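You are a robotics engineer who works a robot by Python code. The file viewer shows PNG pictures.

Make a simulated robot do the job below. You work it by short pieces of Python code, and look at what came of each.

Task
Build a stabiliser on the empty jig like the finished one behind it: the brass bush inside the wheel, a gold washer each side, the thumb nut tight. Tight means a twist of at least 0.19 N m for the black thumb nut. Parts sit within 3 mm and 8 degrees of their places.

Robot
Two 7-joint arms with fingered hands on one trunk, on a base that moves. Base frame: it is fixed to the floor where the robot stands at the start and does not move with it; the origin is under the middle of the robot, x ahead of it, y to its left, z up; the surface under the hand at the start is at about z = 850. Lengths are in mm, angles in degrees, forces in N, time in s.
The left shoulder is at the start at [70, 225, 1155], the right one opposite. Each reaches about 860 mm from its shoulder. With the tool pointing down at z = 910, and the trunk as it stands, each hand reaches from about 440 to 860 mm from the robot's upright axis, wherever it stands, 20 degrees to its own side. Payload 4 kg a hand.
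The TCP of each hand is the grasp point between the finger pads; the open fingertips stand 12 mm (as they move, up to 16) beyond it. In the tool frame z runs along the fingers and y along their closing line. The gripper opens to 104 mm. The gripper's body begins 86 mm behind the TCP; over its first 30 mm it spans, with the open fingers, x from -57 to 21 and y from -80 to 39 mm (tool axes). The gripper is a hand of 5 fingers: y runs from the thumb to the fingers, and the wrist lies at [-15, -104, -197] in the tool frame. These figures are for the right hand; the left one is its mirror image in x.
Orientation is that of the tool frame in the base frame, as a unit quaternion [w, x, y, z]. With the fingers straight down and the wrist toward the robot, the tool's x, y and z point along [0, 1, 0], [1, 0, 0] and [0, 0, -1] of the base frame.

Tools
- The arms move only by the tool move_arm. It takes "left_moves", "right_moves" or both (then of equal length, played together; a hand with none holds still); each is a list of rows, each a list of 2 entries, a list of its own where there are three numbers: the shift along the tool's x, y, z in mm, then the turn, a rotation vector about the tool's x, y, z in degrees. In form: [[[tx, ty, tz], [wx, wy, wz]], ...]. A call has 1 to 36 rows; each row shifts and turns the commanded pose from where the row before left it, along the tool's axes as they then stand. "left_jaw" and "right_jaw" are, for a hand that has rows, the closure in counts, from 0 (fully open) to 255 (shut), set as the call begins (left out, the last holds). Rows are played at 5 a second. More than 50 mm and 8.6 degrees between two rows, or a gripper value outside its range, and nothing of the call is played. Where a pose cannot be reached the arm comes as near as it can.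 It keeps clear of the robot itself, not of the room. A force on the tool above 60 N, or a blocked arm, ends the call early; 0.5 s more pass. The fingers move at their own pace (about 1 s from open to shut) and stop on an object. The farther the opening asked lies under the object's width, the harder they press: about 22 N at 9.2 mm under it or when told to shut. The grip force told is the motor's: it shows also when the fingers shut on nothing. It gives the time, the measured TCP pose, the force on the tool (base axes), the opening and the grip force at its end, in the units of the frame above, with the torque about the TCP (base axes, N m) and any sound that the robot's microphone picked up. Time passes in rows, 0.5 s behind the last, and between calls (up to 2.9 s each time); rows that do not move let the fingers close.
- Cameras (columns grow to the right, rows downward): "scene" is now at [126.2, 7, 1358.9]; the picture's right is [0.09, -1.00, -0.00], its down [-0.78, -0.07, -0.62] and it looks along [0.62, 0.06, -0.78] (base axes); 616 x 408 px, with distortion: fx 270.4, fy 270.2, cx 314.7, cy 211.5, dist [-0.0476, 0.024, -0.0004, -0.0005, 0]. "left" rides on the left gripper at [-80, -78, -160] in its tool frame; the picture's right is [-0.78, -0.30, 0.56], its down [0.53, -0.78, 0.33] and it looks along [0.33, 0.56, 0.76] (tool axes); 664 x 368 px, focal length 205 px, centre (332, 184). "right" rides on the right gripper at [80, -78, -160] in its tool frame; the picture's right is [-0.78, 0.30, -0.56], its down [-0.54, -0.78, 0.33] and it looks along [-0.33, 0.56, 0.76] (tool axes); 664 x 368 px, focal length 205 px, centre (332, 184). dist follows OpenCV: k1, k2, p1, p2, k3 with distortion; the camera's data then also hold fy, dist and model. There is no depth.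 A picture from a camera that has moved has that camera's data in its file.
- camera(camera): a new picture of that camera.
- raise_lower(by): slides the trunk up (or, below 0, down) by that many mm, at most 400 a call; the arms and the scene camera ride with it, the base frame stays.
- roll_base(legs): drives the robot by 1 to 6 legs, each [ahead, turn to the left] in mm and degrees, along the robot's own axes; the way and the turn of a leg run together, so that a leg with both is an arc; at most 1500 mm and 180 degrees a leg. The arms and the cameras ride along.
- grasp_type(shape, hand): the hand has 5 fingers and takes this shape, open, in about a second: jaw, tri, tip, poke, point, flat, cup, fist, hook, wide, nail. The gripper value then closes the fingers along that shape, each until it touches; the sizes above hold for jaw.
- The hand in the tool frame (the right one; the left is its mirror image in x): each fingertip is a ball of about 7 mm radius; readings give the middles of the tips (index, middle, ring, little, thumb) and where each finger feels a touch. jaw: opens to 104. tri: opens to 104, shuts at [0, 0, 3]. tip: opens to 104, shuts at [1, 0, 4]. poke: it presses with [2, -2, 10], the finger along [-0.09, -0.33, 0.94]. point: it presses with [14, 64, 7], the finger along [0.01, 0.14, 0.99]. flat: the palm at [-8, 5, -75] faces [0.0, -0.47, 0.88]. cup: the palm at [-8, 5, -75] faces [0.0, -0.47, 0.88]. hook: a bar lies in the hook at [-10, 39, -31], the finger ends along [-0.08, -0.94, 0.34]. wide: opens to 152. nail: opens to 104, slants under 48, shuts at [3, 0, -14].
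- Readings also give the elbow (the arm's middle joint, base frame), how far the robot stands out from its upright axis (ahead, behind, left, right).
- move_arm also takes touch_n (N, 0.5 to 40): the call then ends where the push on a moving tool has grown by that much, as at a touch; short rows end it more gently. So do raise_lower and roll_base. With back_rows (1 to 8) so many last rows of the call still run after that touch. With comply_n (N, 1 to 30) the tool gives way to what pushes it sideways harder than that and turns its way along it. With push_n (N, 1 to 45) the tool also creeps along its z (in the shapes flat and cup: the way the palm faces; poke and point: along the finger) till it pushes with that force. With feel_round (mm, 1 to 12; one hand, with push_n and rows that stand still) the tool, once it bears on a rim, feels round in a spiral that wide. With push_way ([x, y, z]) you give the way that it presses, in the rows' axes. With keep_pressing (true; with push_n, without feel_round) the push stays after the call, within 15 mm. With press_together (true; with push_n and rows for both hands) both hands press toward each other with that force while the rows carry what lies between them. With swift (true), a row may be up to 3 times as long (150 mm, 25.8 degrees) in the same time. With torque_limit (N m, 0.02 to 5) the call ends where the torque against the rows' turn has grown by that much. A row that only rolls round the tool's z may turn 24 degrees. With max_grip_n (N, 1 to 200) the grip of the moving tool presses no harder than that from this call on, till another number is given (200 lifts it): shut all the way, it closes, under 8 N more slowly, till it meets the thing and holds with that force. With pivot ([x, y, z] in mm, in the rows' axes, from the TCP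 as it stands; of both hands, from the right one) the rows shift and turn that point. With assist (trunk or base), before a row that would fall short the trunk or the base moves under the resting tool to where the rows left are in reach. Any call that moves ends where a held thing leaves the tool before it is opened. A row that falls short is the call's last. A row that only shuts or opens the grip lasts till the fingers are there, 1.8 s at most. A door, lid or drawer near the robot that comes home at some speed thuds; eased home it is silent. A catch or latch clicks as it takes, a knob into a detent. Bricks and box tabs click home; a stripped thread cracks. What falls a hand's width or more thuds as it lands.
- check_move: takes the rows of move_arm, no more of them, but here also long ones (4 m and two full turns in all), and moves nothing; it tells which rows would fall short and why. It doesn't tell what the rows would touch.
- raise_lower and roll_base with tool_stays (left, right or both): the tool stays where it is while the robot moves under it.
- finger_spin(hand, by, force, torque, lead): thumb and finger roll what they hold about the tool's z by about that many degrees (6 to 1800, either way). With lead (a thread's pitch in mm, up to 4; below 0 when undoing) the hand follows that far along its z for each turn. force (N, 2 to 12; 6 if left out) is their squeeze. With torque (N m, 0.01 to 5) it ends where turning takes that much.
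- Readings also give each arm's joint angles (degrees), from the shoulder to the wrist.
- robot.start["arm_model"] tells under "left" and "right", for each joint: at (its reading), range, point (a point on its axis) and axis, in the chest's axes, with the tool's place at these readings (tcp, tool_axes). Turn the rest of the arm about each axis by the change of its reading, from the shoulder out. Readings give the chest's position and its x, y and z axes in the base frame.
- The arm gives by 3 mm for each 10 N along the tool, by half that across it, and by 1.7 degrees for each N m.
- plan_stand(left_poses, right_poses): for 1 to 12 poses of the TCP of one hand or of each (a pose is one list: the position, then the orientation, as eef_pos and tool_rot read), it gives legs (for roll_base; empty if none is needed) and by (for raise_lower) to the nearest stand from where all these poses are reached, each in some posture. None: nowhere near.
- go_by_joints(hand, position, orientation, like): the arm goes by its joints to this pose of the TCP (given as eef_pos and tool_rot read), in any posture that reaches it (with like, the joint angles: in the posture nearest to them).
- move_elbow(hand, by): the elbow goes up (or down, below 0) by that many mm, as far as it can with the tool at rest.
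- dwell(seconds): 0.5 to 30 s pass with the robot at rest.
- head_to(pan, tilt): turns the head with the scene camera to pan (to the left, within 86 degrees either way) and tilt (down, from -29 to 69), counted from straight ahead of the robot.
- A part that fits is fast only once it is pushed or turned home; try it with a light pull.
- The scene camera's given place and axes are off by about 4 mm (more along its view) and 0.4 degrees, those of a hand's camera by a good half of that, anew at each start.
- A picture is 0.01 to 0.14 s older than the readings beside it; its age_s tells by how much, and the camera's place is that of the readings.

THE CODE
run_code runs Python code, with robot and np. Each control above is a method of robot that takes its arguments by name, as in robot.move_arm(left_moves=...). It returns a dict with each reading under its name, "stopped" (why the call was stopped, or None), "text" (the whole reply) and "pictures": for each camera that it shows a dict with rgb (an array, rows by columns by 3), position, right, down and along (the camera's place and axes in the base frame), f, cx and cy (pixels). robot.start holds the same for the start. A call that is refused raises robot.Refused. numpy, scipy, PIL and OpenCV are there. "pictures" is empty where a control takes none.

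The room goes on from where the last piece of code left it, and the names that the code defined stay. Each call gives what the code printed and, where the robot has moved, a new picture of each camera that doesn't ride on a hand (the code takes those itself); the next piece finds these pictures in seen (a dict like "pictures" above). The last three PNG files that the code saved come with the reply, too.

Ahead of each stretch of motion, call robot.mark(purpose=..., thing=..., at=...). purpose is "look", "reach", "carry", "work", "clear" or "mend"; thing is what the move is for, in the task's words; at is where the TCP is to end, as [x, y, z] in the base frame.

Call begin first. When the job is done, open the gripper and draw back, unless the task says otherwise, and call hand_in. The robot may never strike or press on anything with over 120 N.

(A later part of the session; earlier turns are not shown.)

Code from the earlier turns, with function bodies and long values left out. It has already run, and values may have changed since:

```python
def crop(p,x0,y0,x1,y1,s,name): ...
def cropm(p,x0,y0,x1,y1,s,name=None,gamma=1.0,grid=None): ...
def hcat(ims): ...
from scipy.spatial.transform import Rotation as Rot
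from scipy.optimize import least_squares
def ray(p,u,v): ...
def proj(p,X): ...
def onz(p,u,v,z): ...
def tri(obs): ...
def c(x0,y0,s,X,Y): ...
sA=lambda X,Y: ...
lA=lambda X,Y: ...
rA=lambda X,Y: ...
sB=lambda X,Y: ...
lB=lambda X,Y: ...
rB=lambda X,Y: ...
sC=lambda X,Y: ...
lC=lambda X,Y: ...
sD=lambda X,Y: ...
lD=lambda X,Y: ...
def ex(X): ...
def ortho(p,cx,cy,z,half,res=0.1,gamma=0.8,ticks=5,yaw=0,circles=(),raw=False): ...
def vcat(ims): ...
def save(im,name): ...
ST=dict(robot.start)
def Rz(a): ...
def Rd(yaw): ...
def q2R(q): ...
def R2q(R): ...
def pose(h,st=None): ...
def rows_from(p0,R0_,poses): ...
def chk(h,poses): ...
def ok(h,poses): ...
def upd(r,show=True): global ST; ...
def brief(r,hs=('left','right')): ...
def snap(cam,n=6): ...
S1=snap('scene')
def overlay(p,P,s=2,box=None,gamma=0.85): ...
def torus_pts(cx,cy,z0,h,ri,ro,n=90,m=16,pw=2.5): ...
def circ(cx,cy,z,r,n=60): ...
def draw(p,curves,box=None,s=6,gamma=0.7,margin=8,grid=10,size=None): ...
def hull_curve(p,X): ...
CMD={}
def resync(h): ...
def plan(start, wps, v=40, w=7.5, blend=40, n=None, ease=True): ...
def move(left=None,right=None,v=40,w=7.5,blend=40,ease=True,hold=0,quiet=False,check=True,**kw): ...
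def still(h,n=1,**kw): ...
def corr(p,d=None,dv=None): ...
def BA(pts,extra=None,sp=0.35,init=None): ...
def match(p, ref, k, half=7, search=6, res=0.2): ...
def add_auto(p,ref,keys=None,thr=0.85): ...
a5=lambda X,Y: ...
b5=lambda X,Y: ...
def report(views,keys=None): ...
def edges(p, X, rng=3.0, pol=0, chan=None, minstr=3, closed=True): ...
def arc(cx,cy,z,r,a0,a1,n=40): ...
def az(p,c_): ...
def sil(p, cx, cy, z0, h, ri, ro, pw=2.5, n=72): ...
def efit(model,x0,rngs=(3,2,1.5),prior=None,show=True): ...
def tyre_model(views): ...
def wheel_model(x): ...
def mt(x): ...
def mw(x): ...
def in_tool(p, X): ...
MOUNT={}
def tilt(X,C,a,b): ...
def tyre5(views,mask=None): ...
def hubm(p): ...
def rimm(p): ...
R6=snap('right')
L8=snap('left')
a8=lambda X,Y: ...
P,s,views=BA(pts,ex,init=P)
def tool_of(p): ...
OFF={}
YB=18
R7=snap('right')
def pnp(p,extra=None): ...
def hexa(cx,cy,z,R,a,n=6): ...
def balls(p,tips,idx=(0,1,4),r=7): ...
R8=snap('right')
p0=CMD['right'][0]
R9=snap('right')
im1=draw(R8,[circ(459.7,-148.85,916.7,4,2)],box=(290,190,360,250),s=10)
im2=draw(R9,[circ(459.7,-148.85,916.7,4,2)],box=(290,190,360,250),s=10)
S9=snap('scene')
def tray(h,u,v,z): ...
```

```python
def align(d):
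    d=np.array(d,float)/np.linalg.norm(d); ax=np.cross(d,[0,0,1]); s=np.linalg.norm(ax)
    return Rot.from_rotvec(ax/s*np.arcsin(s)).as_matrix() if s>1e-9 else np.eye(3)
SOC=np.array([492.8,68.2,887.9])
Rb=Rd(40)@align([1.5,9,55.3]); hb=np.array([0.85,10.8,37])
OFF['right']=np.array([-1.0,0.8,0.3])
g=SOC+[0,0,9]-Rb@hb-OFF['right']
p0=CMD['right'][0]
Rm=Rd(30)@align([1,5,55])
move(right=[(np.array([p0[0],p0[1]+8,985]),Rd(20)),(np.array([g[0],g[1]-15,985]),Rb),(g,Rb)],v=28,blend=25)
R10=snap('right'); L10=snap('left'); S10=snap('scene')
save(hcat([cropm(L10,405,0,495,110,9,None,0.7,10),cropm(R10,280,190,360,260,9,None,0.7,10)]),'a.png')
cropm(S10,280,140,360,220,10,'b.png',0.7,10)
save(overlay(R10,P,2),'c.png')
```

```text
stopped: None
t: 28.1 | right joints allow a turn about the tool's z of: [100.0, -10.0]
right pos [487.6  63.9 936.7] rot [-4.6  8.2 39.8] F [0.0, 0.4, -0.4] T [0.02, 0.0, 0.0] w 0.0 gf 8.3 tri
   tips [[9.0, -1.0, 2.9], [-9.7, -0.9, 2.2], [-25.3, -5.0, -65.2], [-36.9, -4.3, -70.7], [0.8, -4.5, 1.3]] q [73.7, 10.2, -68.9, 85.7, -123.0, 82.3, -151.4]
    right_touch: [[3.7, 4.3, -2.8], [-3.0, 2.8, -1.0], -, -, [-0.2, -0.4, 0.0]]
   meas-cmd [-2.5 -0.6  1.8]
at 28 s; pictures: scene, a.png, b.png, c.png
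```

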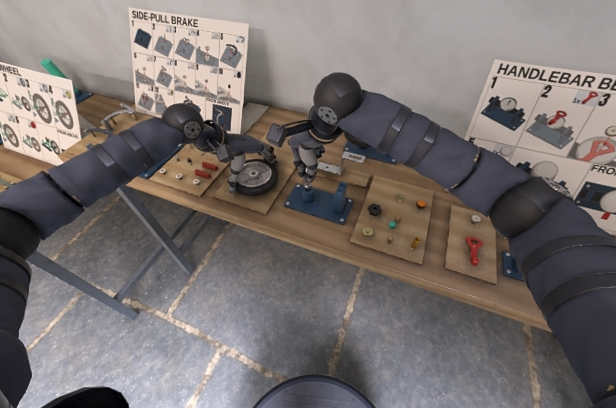

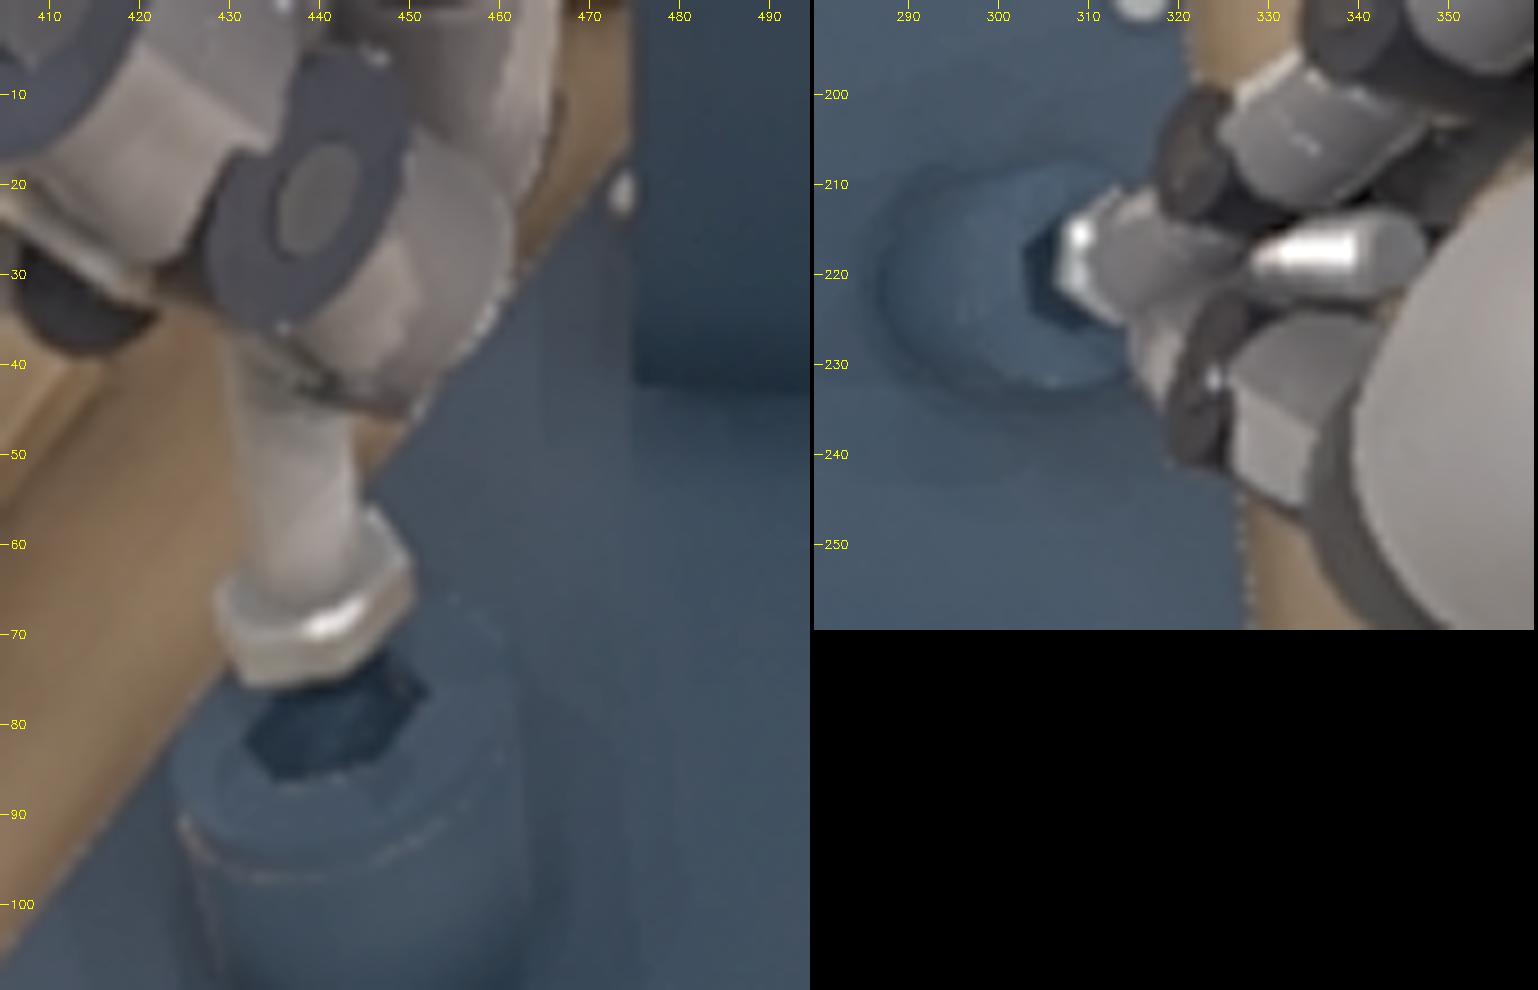

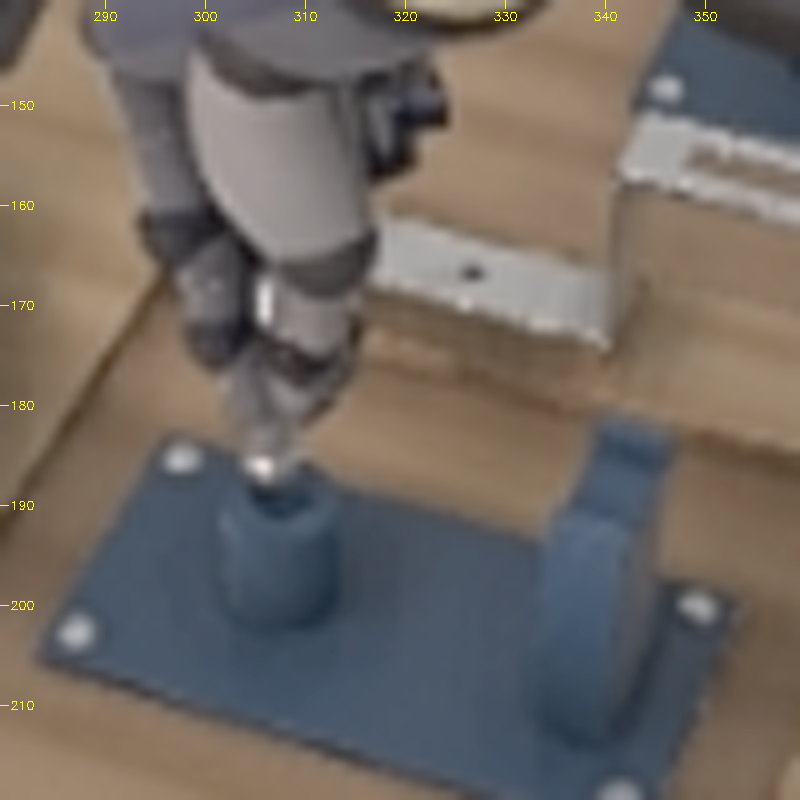

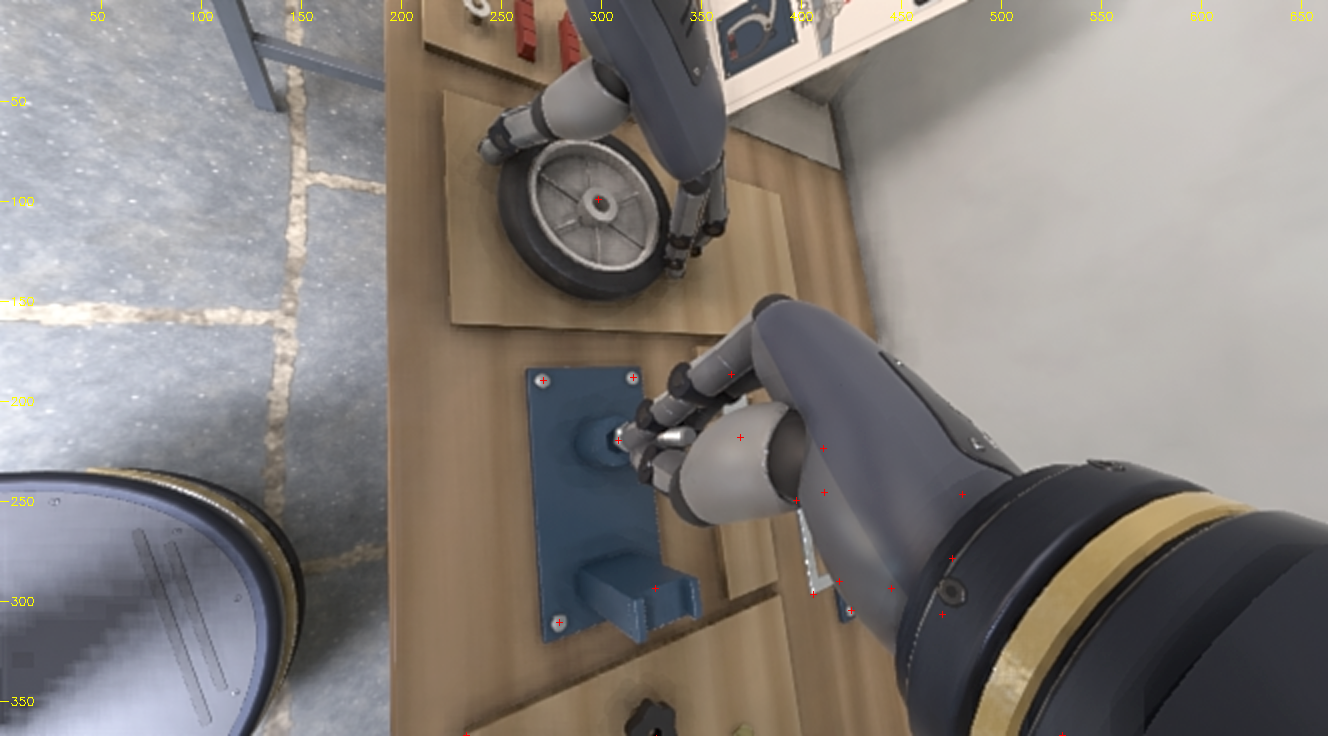

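```python
add_auto(L10,L8,keys=['jig s1','jig s2','jig s4','br hole1','br hole2'],thr=0.8); pnp(L10)
add_auto(R10,R6,keys=['jig s1','jig s2','jig s4','nut'],thr=0.8); pnp(R10)
l9=lambda X,Y:(L10,)+c(405,0,9,X,Y); r9=lambda X,Y:(R10,)+c(280,190,9,X-814,Y)
def vfit(obs,x0,fixz=None):
    def V(x,lvl): 
        return np.array([[x[0]+x[4]*np.cos(np.radians(x[3]+60*i)),x[1]+x[4]*np.sin(np.radians(x[3]+60*i)),x[2]+lvl] for i in range(6)])
    def f(x):
        r=[]
        for (p,u,v),lvl in obs:
            d=proj(corr(p),V(x,lvl))-[u,v]; r+=list(d[np.linalg.norm(d,axis=1).argmin()])
        return np.array(r)
    s=least_squares(f,x0); print(np.round(s.x,2),np.round(s.fun,1)); return s.x
np.set_printoptions(precision=2)
xs=vfit([(l9(243,738),0),(l9(278,782),0),(l9(372,762),0),(l9(430,692),0),(l9(392,650),0),(r9(1023,250),0),(r9(1027,307),0),(r9(1078,331),0)],[*SOC,14,8])
xb=vfit([(l9(246,686),0),(l9(342,672),0),(l9(414,598),0),(l9(216,595),5.4),(l9(373,507),5.4),(l9(412,553),5.4),(r9(1057,228),0),(r9(1058,287),0)],[SOC[0],SOC[1],898,14,7.5])
T_,R_=tool_of(R10); top=T_+R_@tray('right',342.8,216.6,-23.8); print('top',top,'tool',T_)
np.set_printoptions(precision=1)
cv=[hexa(*xs[:3],xs[4],xs[3]),hexa(*xb[:3],xb[4],xb[3]),hexa(xb[0],xb[1],xb[2]+5.4,xb[4],xb[3])]+[np.array([[xb[0],xb[1],xb[2]+5.4]])+np.outer(np.linspace(0,1,30),top-[xb[0],xb[1],xb[2]+5.4])]
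save(hcat([draw(L10,cv,box=(415,25,470,95),s=13),draw(R10,cv,box=(295,200,355,240),s=13)]),'a.png')
```

```text
jig s1 0.99 [ 2.2 -0.6  0. ]; jig s2 0.99 [ 1.8 -0.4  0. ]; jig s4 0.99 [ 2.2 -0.4  0. ]; br hole1 0.99 [ 1.8 -0.4  0. ]; br hole2 0.88 [ 2.  -0.6  0. ]; 
pnp n 5 [-1.82, 0.53, 0.17, 0.0, 0.04, -0.03] rms px 0.13
jig s1 0.96 [-0.4 -0.4  0. ]; jig s2 0.93 [-0.4 -0.2  0. ]; jig s4 0.95 [0.  0.4 0. ]; 
pnp n 3 [-0.03, 0.1, 0.65, 0.0, -0.01, -0.0] rms px 0.14
[492.67  68.27 887.94  12.7    7.54] [ 0.1 -0.2  0.2  0.1  0.1  0.1 -0.2  0.2 -0.4 -0.2 -0.1 -0.3 -0.1  0.1 -0.2  0.3]
[492.06  69.7  900.2    6.56   7.38] [ 0.7  0.5  0.5  0.3 -0.1  0.7 -0.3 -0.6  0.  -0.8 -0.7 -0.1  0.2 -0.2 -0.   0.2]
top [491.74  67.91 958.47] tool [488.27  65.03 935.08]
at 28 s; pictures: a.png
```

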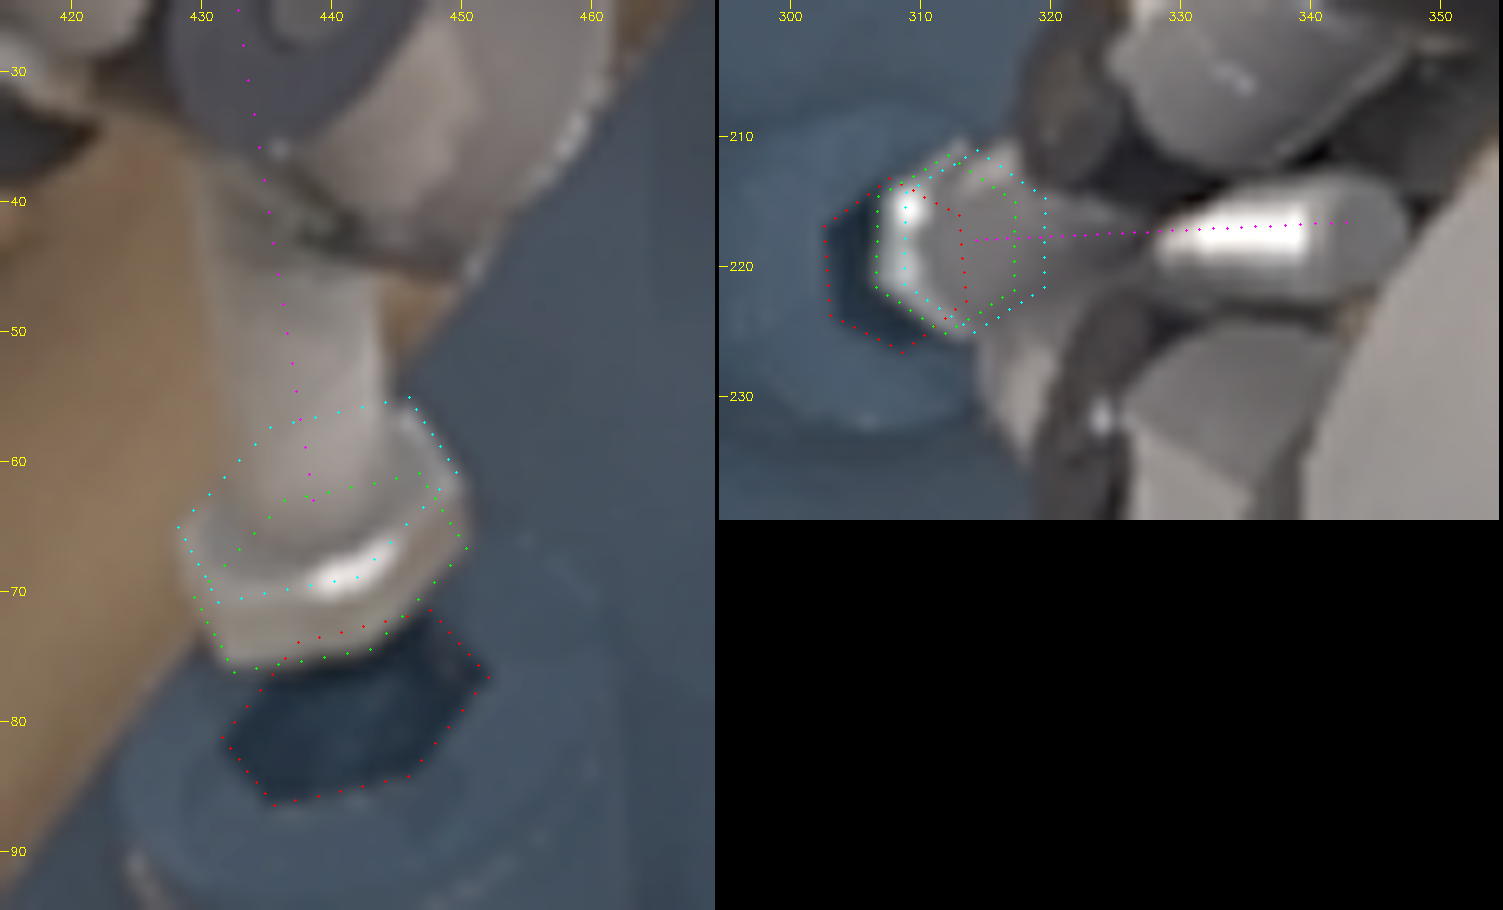

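```python
def shift_about(h,pt,dpos,rv):
    # new command: rotate by rv (base, deg) about the true point pt, then shift
    p,R=CMD[h]; dR=Rot.from_rotvec(np.radians(rv)).as_matrix(); ptc=np.array(pt)-OFF[h]
    return ptc+dR@(p-ptc)+np.array(dpos),dR@R
OFF['right']=tool_of(R10)[0]-CMD['right'][0]; print(OFF)
tgt=shift_about('right',xb[:3],[0.65,-1.45,-9.5],[-1,0,7])
move(right=[tgt],v=4,w=3,ease=False)
R11=snap('right'); L11=snap('left')
add_auto(L11,L8,keys=['jig s1','jig s2','jig s4','br hole1','br hole2'],thr=0.8); pnp(L11)
add_auto(R11,R10,keys=['jig s1','jig s2','jig s4'],thr=0.8); pnp(R11)
def hexcv(x): return [hexa(*x[:3],7.45,x[3]),hexa(x[0],x[1],x[2]+5.4,7.45,x[3])]
xe=[xs[0],xs[1],890.7,13.5]
save(hcat([draw(L11,[hexa(*xs[:3],xs[4],xs[3])]+hexcv(xe),box=(415,35,470,100),s=13),draw(R11,[hexa(*xs[:3],xs[4],xs[3])]+hexcv(xe),box=(295,200,355,240),s=13)]),'a.png')
```

```text
{'right': array([-1.8,  0.5,  0.2])}
stopped: None
t: 29.2 | right joints allow a turn about the tool's z of: [110.0, -10.0]
right pos [488.4  63.5 927. ] rot [-6.3  7.9 47. ] F [-0.3, -0.6, 0.0] T [-0.01, -0.02, -0.01] w 0.0 gf 7.9 tri
   tips [[9.0, -1.0, 2.9], [-9.7, -0.9, 2.2], [-25.3, -5.0, -65.2], [-36.9, -4.3, -70.7], [0.8, -4.5, 1.3]] q [74.6, 10.6, -71.0, 83.9, -119.3, 79.0, -159.4]
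    right_touch: [[3.8, 4.4, -3.8], [-3.9, 3.1, -2.1], -, -, [-0.1, -0.2, 0.3]]
   meas-cmd [-2.9  0.3  1.6]
jig s1 1.0 [ 2.2 -0.8  0. ]; jig s2 0.99 [ 1.8 -0.4  0. ]; jig s4 1.0 [ 2.  -0.4  0. ]; br hole1 0.99 [ 1.8 -0.6  0. ]; br hole2 0.88 [ 2.  -0.6  0. ]; 
pnp n 5 [-1.74, 0.51, 0.09, 0.0, 0.05, -0.01] rms px 0.12
jig s1 0.99 [-1.8 -0.2  0. ]; jig s2 0.99 [-1.8  0.   0. ]; jig s4 0.99 [-1.4  0.4  0. ]; 
pnp n 3 [1.11, -0.03, 0.61, -0.0, -0.05, -0.0] rms px 0.11
at 29 s; pictures: scene, a.png
```

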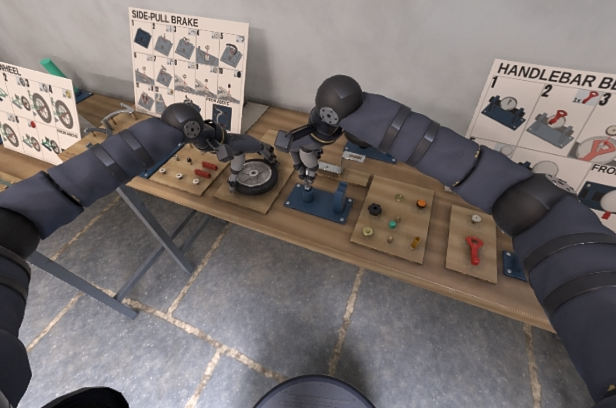

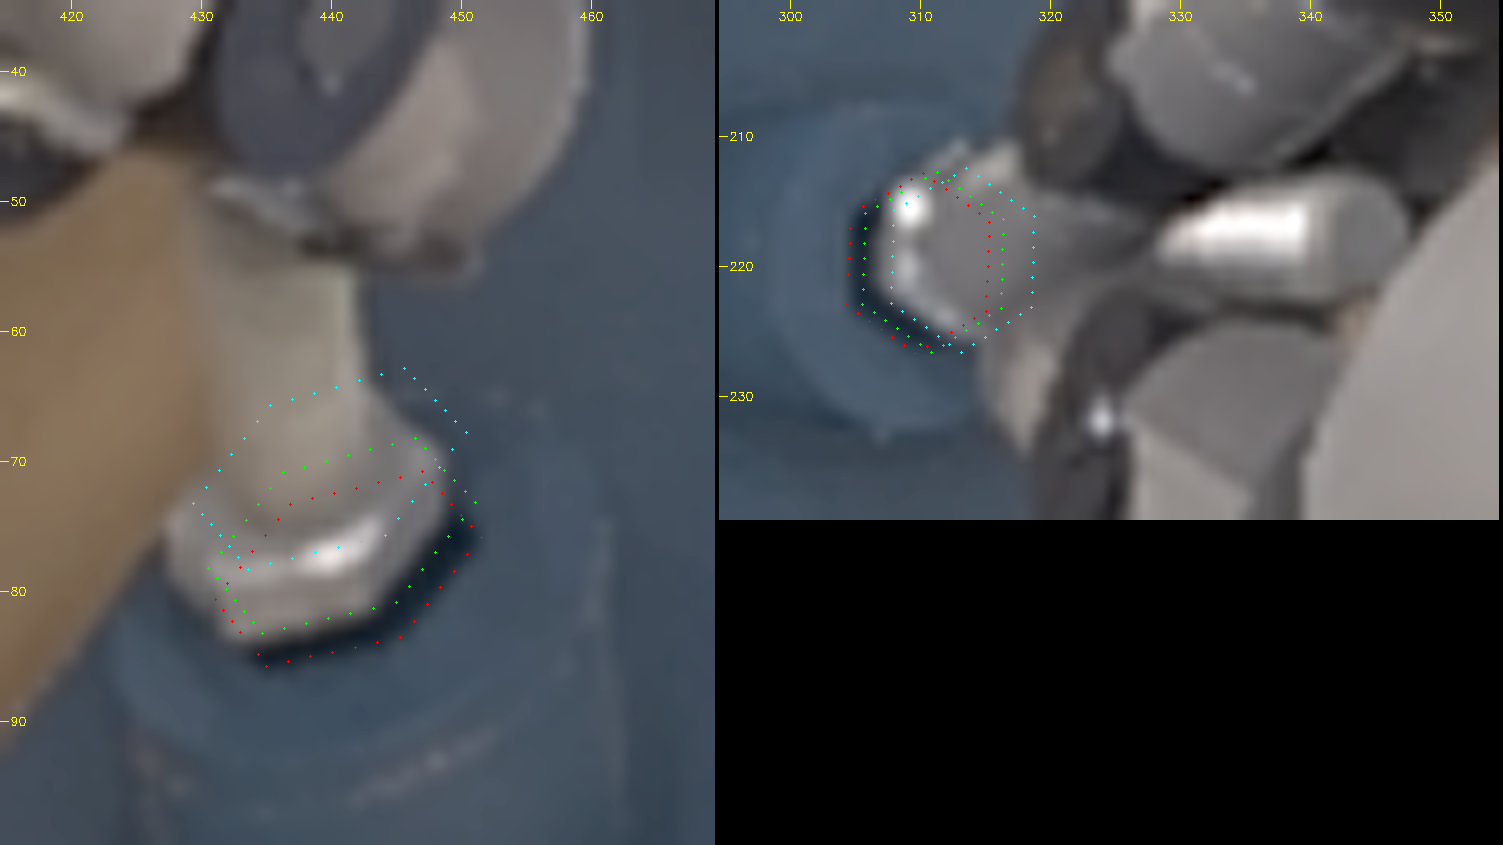

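```python
l13=lambda X,Y:(L11,)+c(415,35,13,X,Y); r9=lambda X,Y:(R11,)+c(280,190,9,X-814,Y)
np.set_printoptions(precision=2)
xb2=vfit([(l13(226,642),0),(l13(362,615),0),(l13(452,507),0),(l13(165,515),5.4),(l13(449,442),5.4),(l13(168,580),0),(r9(1057,228),0),(r9(1058,287),0),(r9(1115,323),0),(r9(1112,186),0)],[SOC[0],SOC[1],890,14,7.5])
np.set_printoptions(precision=1)
d=xs[:2]-xb2[:2]; print(d)
p0,Rr=CMD['right']
robot.mark(purpose='carry',thing='bolt into the jig pocket',at=(p0+[d[0],d[1],-8]).tolist())
move(right=[(p0+[d[0],d[1],-0.5],Rr),(p0+[d[0],d[1],-9.5],Rr)],v=1.6,blend=0,ease=False,touch_n=2.5)
R12=snap('right'); L12=snap('left'); L12['dv']=L11['dv']+np.r_[L11['position']-L12['position'],0,0,0]
save(hcat([draw(L12,[hexa(*xs[:3],xs[4],xs[3],1)],box=(415,35,470,100),s=13),draw(R12,[hexa(*xs[:3],xs[4],xs[3],1)],box=(295,200,355,240),s=13)]),'a.png')
```

```text
[493.95  69.64 891.72  14.11   7.85] [ 0.1  0.4  0.5 -0.1 -0.1  0.  -0.8 -0.1 -0.7 -0.4  0.2 -0.1  0.2 -0.6 -0.2  0.2 -0.9  0.  -0.2  0.6]
[-1.3 -1.4]
stopped: stopped in row 7 (right hand): the force on the tool changed by as much as was asked; the commanded pose now lies on the row's line, as far along as the tool got
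t: 31.6 | right joints allow a turn about the tool's z of: [110.0, -10.0] | stopped in row 7 (right hand): the force on the tool changed by as much as was asked; the commanded pose now lies on the row's line, as far along as the tool got
right pos [489.3  61.9 918.8] rot [-6.2  8.  46.9] F [-0.3, -0.7, 1.1] T [0.0, 0.02, 0.02] w 0.0 gf 7.9 tri
   tips [[9.0, -1.0, 2.9], [-9.3, -2.6, 1.9], [-25.3, -5.0, -65.2], [-36.9, -4.3, -70.7], [0.8, -4.5, 1.3]] q [73.9, 11.0, -71.5, 84.3, -119.7, 78.4, -159.3]
    right_touch: [[3.5, 2.8, -1.7], [-4.0, 2.7, -2.1], -, -, [-0.4, -0.2, 1.0]]
   meas-cmd [0. 0. 0.]
at 32 s; pictures: scene, a.png
```

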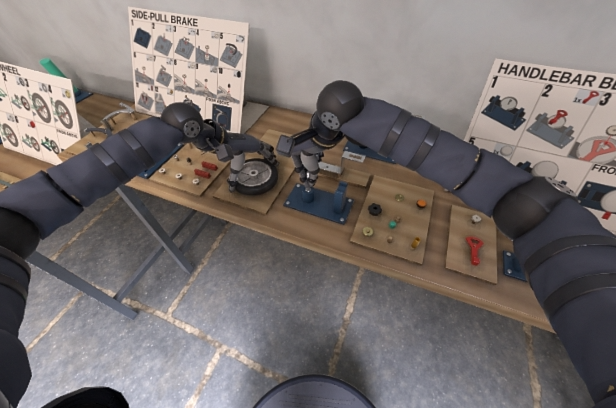

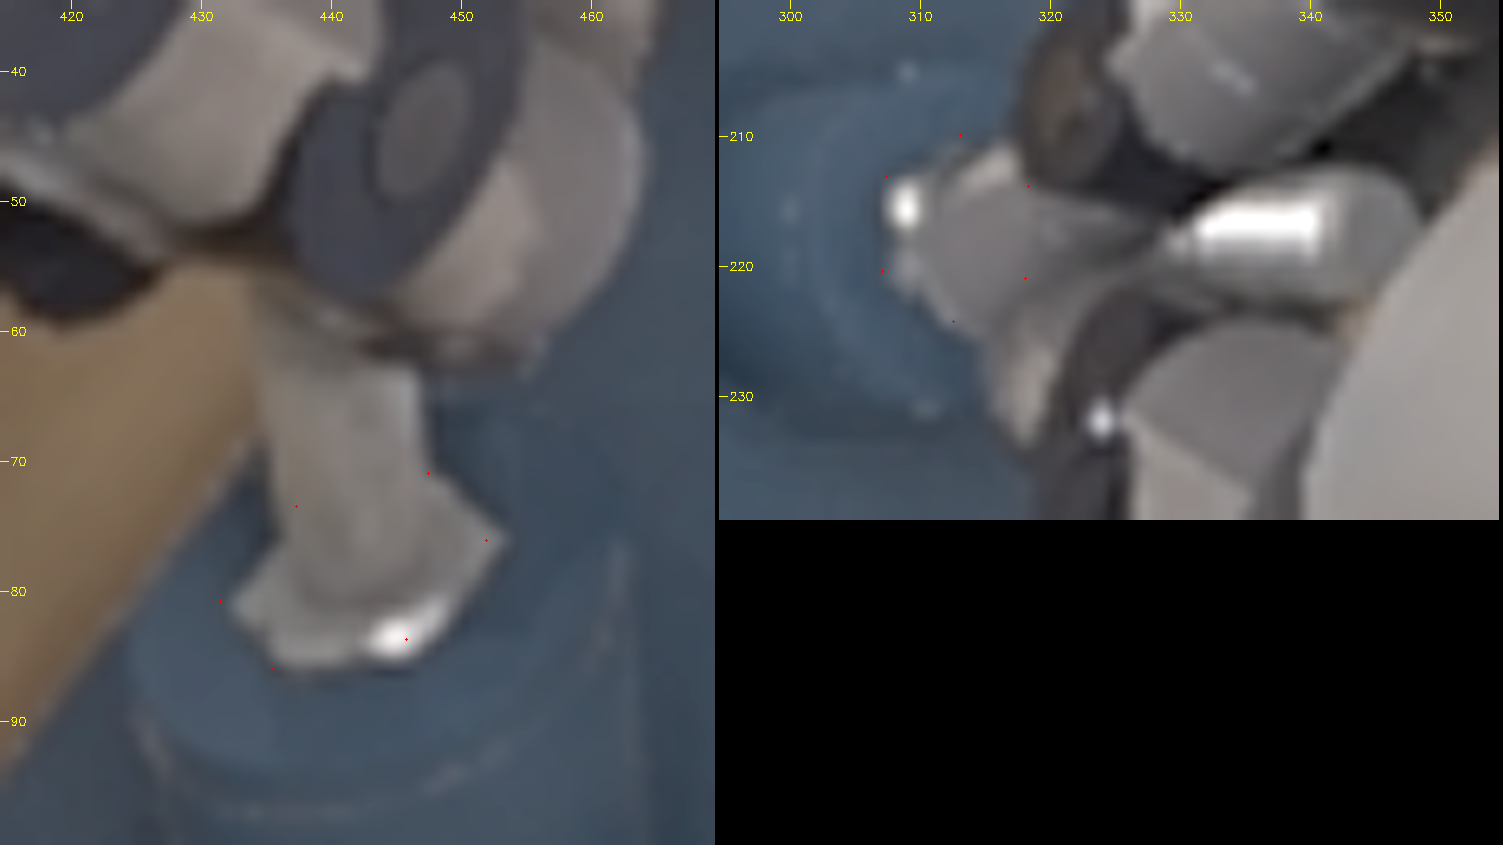

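```python
robot.mark(purpose='clear',thing='bolt',at=(CMD['right'][0]+[0,0,55]).tolist())
r=still('right',2,right_jaw=165)
R13=snap('right'); L13=snap('left'); L13['dv']=L11['dv']+np.r_[L11['position']-L13['position'],0,0,0]
add_auto(R13,R10,keys=['jig s1','jig s2','jig s4'],thr=0.8); pnp(R13)
BX=np.array([492.7,68.2])
def boltcv(b,zt=943.2): return [circ(b[0],b[1],z,4,24) for z in (888,915,zt)]
save(hcat([draw(L13,boltcv(BX),box=(405,0,485,100),s=9),draw(R13,boltcv(BX),box=(285,190,365,260),s=10)]),'a.png')
```

```text
stopped: None
t: 33.6 | right joints allow a turn about the tool's z of: [110.0, -10.0]
right pos [487.6  61.4 918.4] rot [-6.2  8.  46.9] F [0.1, -0.1, -0.3] T [-0.01, 0.01, 0.01] w 37.8 gf 0.1 tri
   tips [[9.3, 25.9, 3.2], [-8.6, 25.8, 3.2], [-25.1, -7.4, -54.4], [-35.7, -7.9, -62.3], [-0.7, -26.2, 3.0]] q [73.8, 11.1, -71.6, 84.6, -119.9, 78.3, -159.1]
    right_mean force: [-0.13, -0.1, 0.16]
jig s2 0.99 [-1.  -1.2  0. ]; jig s4 0.99 [-0.6 -1.2  0. ]; 
pnp n 2 [0.57, 0.96, 0.09, 0.04, -0.03, -0.01] rms px 0.12
at 34 s; pictures: scene, a.png
```

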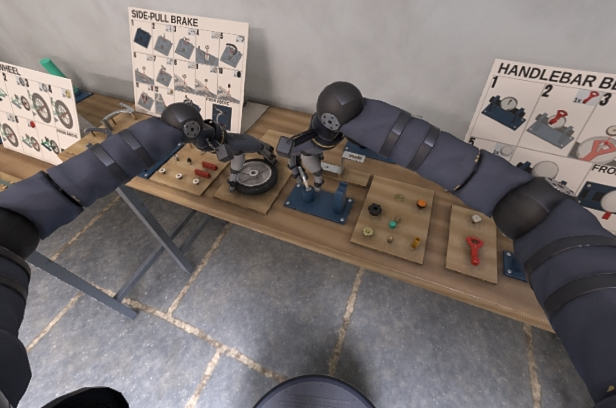

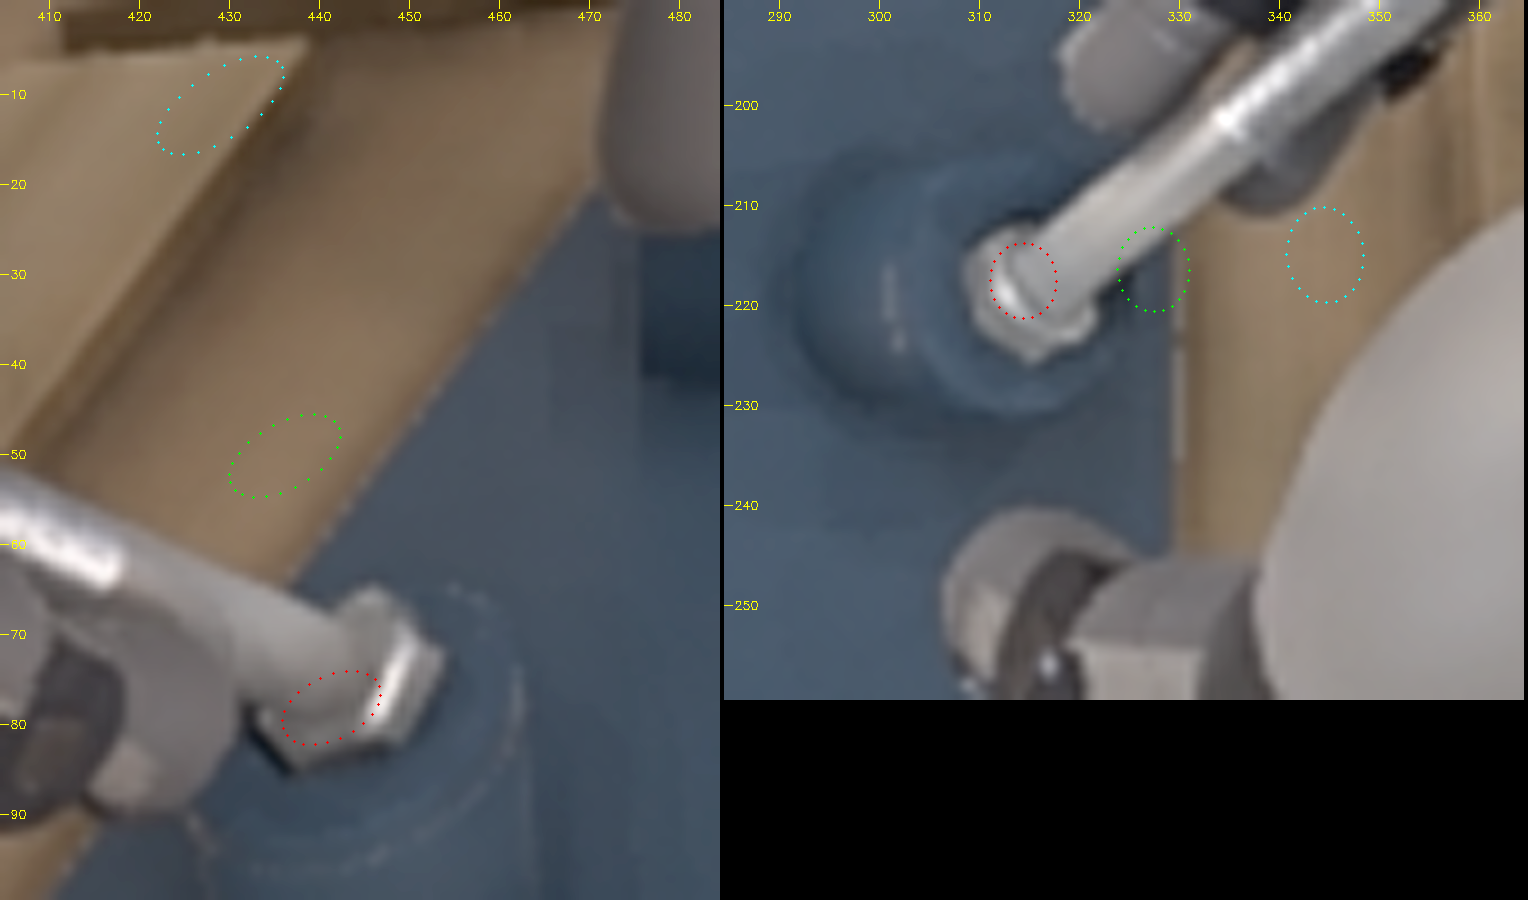

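```python
S13=snap('scene')
save(hcat([draw(L13,boltcv(BX)[:1],box=(340,0,480,115),s=6),draw(R13,boltcv(BX)[:1]+balls(R13,ST['right_fingertips']),box=(295,160,385,265),s=8)]),'a.png')
cropm(S13,275,140,345,215,11,'b.png',0.7,10)
print(ST['text'])
```

```text
t: 33.6
left_eef_pos: [542.3, 210.1, 874.9]
left_tool_rot: [0.017, 0.907, 0.421, -0.005]
left_force: [0.6, -0.4, 2.5]
left_mean force: [-0.03, -0.06, 2.05]
left_ft_torque: [-0.05, -0.04, -0.05]
left_grip_width: 111.5
left_grip_force: 12.3
left_shape: wide
left_fingertips: [[-6.8, 64.7, -0.2], [11.3, 62.9, 3.0], [27.2, 58.6, 1.1], [43.2, 53.7, -16.8], [-0.9, -68.2, -3.4]]
left_touch: [[-7.2, 58.1, -6.8], [9.6, 58.4, 2.9], [25.4, 53.9, -1.3], -, [-2.7, -61.9, -9.9]]
left_joint angles: [63.1, 49.0, -65.1, 89.7, 76.8, -55.4, -4.5]
left_elbow: [209.9, 465.8, 1055.6]
right_eef_pos: [487.6, 61.4, 918.4]
right_tool_rot: [-0.011, 0.365, 0.927, -0.085]
right_force: [0.1, -0.1, -0.3]
right_mean force: [-0.13, -0.1, 0.16]
right_ft_torque: [-0.01, 0.01, 0.01]
right_grip_width: 37.8
right_grip_force: 0.1
right_shape: tri
right_fingertips: [[9.3, 25.9, 3.2], [-8.6, 25.8, 3.2], [-25.1, -7.4, -54.4], [-35.7, -7.9, -62.3], [-0.7, -26.2, 3.0]]
right_joint angles: [73.8, 11.1, -71.6, 84.6, -119.9, 78.3, -159.1]
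right_elbow: [317.2, -268.4, 1068.2]
right joints allow a turn about the tool's z of: [110.0, -10.0]
trunk travel left (down, up): [-647.0, 293.0]
robot x, y, heading: [-64.7, 2.2, -0.1]
stands out: [690.0, 270.0, 539.0, 341.0]
chest position: [-68.1, -0.9, 1152.0]
chest axes: [[1.0, 0.0018, 0.0001], [-0.0018, 1.0, 0.0], [-0.0001, 0.0, 1.0]]
head pan, tilt: [5.3, 51.6]
at 34 s; pictures: a.png, b.png
```

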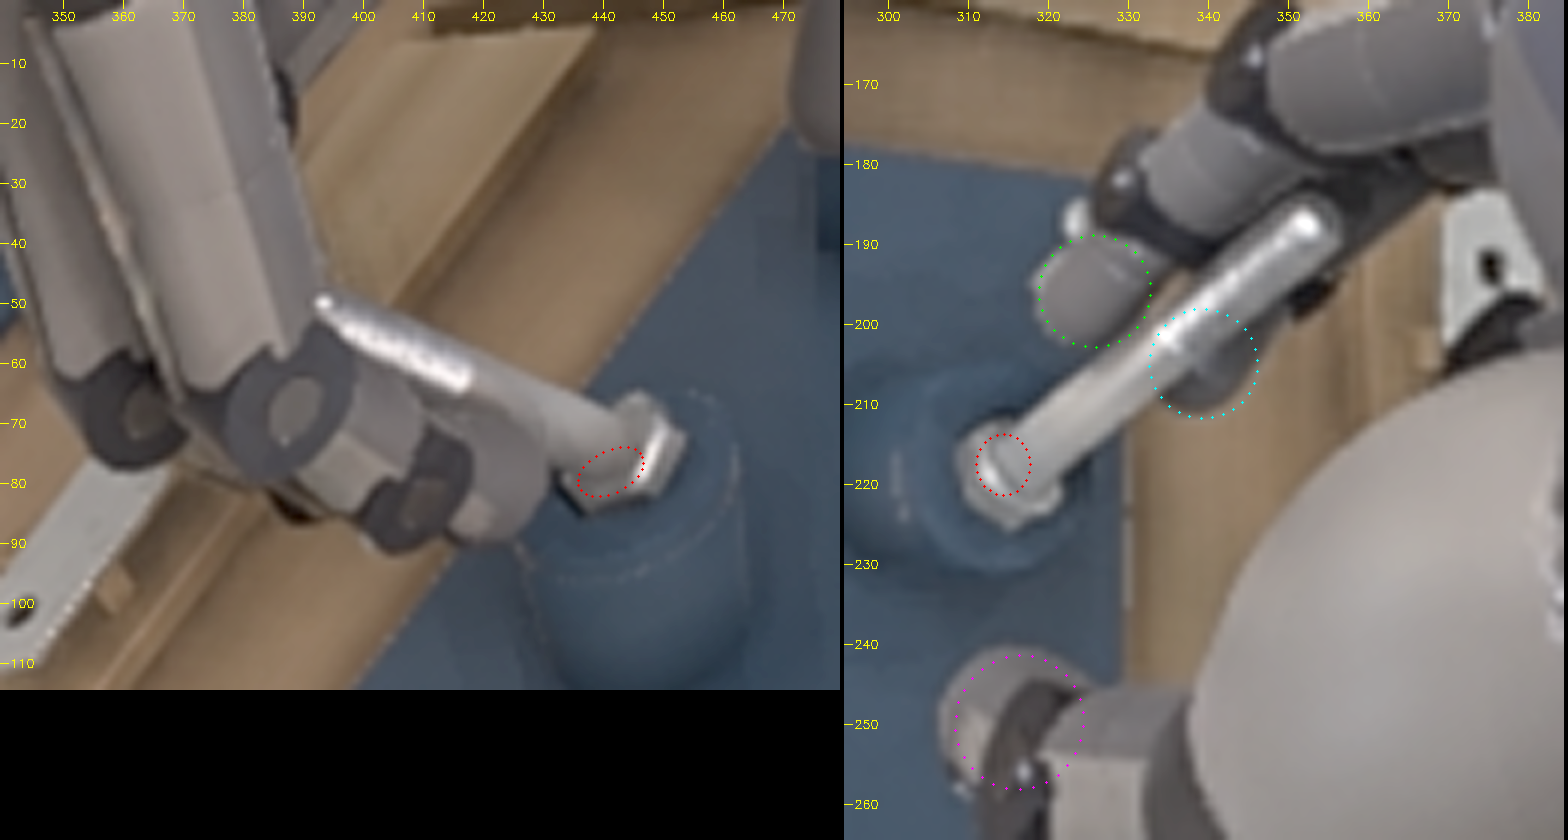

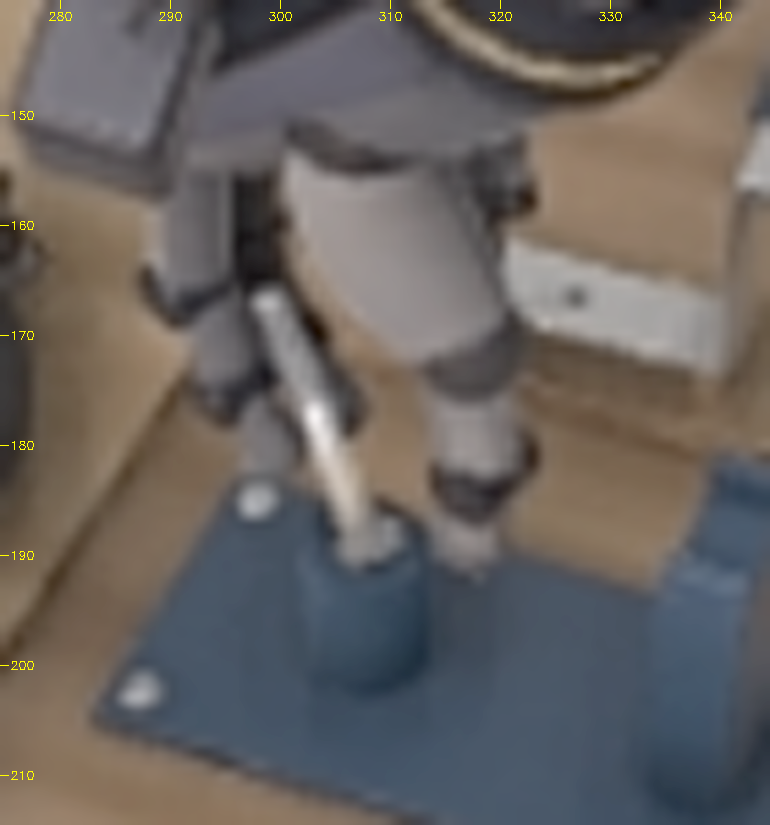

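```python
add_auto(S13,S1,keys=['jig s1','jig s2','jig s3','jig s4','nut','washer1','br hole2'],thr=0.8); pnp(S13)
top,e1=tri([(corr(R13),353,186.5),(corr(S13),298.7,166.2),(corr(L13),391,52)]); print(top,e1)
hd,e2=tri([(corr(R13),316,218.3),(corr(L13),442.5,76),(corr(S13),307.8,188.3)]); print(hd,e2)
d=top-hd; print(np.linalg.norm(d),np.degrees(np.arccos(d[2]/np.linalg.norm(d))),np.degrees(np.arctan2(d[1],d[0])))
T_,R_=tool_of(R13); tt=R_.T@(top-T_); ht=R_.T@(hd-T_); print('tool',tt,ht)
u=(tt-ht)/np.linalg.norm(tt-ht)
for tip in ST['right_fingertips']:
    w=np.array(tip)-ht; print(tip,'along',w@u,'off',w-(w@u)*u,np.linalg.norm(w-(w@u)*u))
```

```text
jig s1 0.99 [-0.8  0.   0. ]; jig s2 0.99 [-0.2  0.2  0. ]; jig s3 0.99 [-0.6 -0.2  0. ]; jig s4 0.98 [-0.8 -0.4  0. ]; nut 0.99 [-0.2 -0.4  0. ]; washer1 0.89 [0.2 0.  0. ]; br hole2 0.99 [0.2 0.4 0. ]; 
pnp n 7 [0.14, 0.06, -0.04, 0.01, -0.01, -0.01] rms px 0.12
[511.5  90.3 938.6] [[-1.0, 0.3], [-0.3, 0.8], [-0.9, -0.4]]
[492.2  67.5 890. ] [[-0.9, -0.1], [-0.7, -0.4], [0.2, 0.4]]
56.97283101598508 31.525199287286334 49.721133775893996
tool [  0.8  31.1 -26.5] [ 1.7  9.9 26.4]
[9.3, 25.9, 3.2] along 27.38913775871601 off [8.  5.8 2.2] 10.18571733642406
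[-8.6, 25.8, 3.2] along 27.611254969608396 off [-9.9  5.7  2.4] 11.615664411340244
[-25.1, -7.4, -54.4] along 68.95517933201619 off [-25.8 -42.9 -16.8] 52.80401992954247
[-35.7, -7.9, -62.3] along 76.25460413856828 off [-36.2 -46.1 -17.9] 61.3549668561741
[-0.7, -26.2, 3.0] along 8.334347004318847 off [ -2.2 -39.2 -15.7] 42.246383997284305
at 34 s; pictures: none, as the robot has not moved
```

```python
robot.mark(purpose='mend',thing='bolt leaning in the pocket',at=CMD['right'][0].tolist())
r=still('right',3,right_jaw=250,max_grip_n=4)
def pics(tag=None):
    Rr=snap('right'); Ll=snap('left')
    add_auto(Ll,L8,keys=['jig s1','jig s2','jig s4','br hole1','br hole2'],thr=0.9); pnp(Ll)
    add_auto(Rr,R10,keys=['jig s1','jig s2','jig s4'],thr=0.9); pnp(Rr)
    return Ll,Rr
L14,R14=pics()
save(hcat([draw(L14,boltcv(BX)[1:]+[hexa(*xs[:3],xs[4],xs[3],2)],box=(405,10,475,100),s=11),draw(R14,boltcv(BX)[1:]+[hexa(*xs[:3],xs[4],xs[3],2)],box=(295,190,360,250),s=12)]),'a.png')
```

```text
stopped: None
t: 35.6 | right joints allow a turn about the tool's z of: [110.0, -10.0]
right pos [487.5  61.2 918.4] rot [-6.2  8.  46.9] F [0.5, -0.1, -0.5] T [-0.06, -0.04, -0.01] w 0.9 gf 0.0 tri
   tips [[9.1, 7.1, 3.8], [-7.7, 8.5, 4.1], [-25.1, -7.4, -54.4], [-35.7, -7.9, -62.3], [0.1, -8.8, 2.4]] q [73.8, 11.1, -71.6, 84.6, -119.9, 78.3, -159.1]
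    right_mean force: [-0.05, 0.25, -0.05]
jig s1 0.99 [ 1.  -0.2  0. ]; jig s2 1.0 [0.6 0.2 0. ]; jig s4 0.99 [ 0.4 -0.4  0. ]; br hole1 0.98 [ 1.2 -0.2  0. ]; br hole2 0.9 [ 1.2 -0.6  0. ]; 
pnp n 5 [-0.35, -0.38, -0.59, 0.01, 0.03, 0.01] rms px 0.09
jig s2 0.99 [-1.  -1.2  0. ]; jig s4 0.99 [-0.6 -1.2  0. ]; 
pnp n 2 [0.57, 0.96, 0.09, 0.04, -0.03, -0.01] rms px 0.12
at 36 s; pictures: scene, a.png
```

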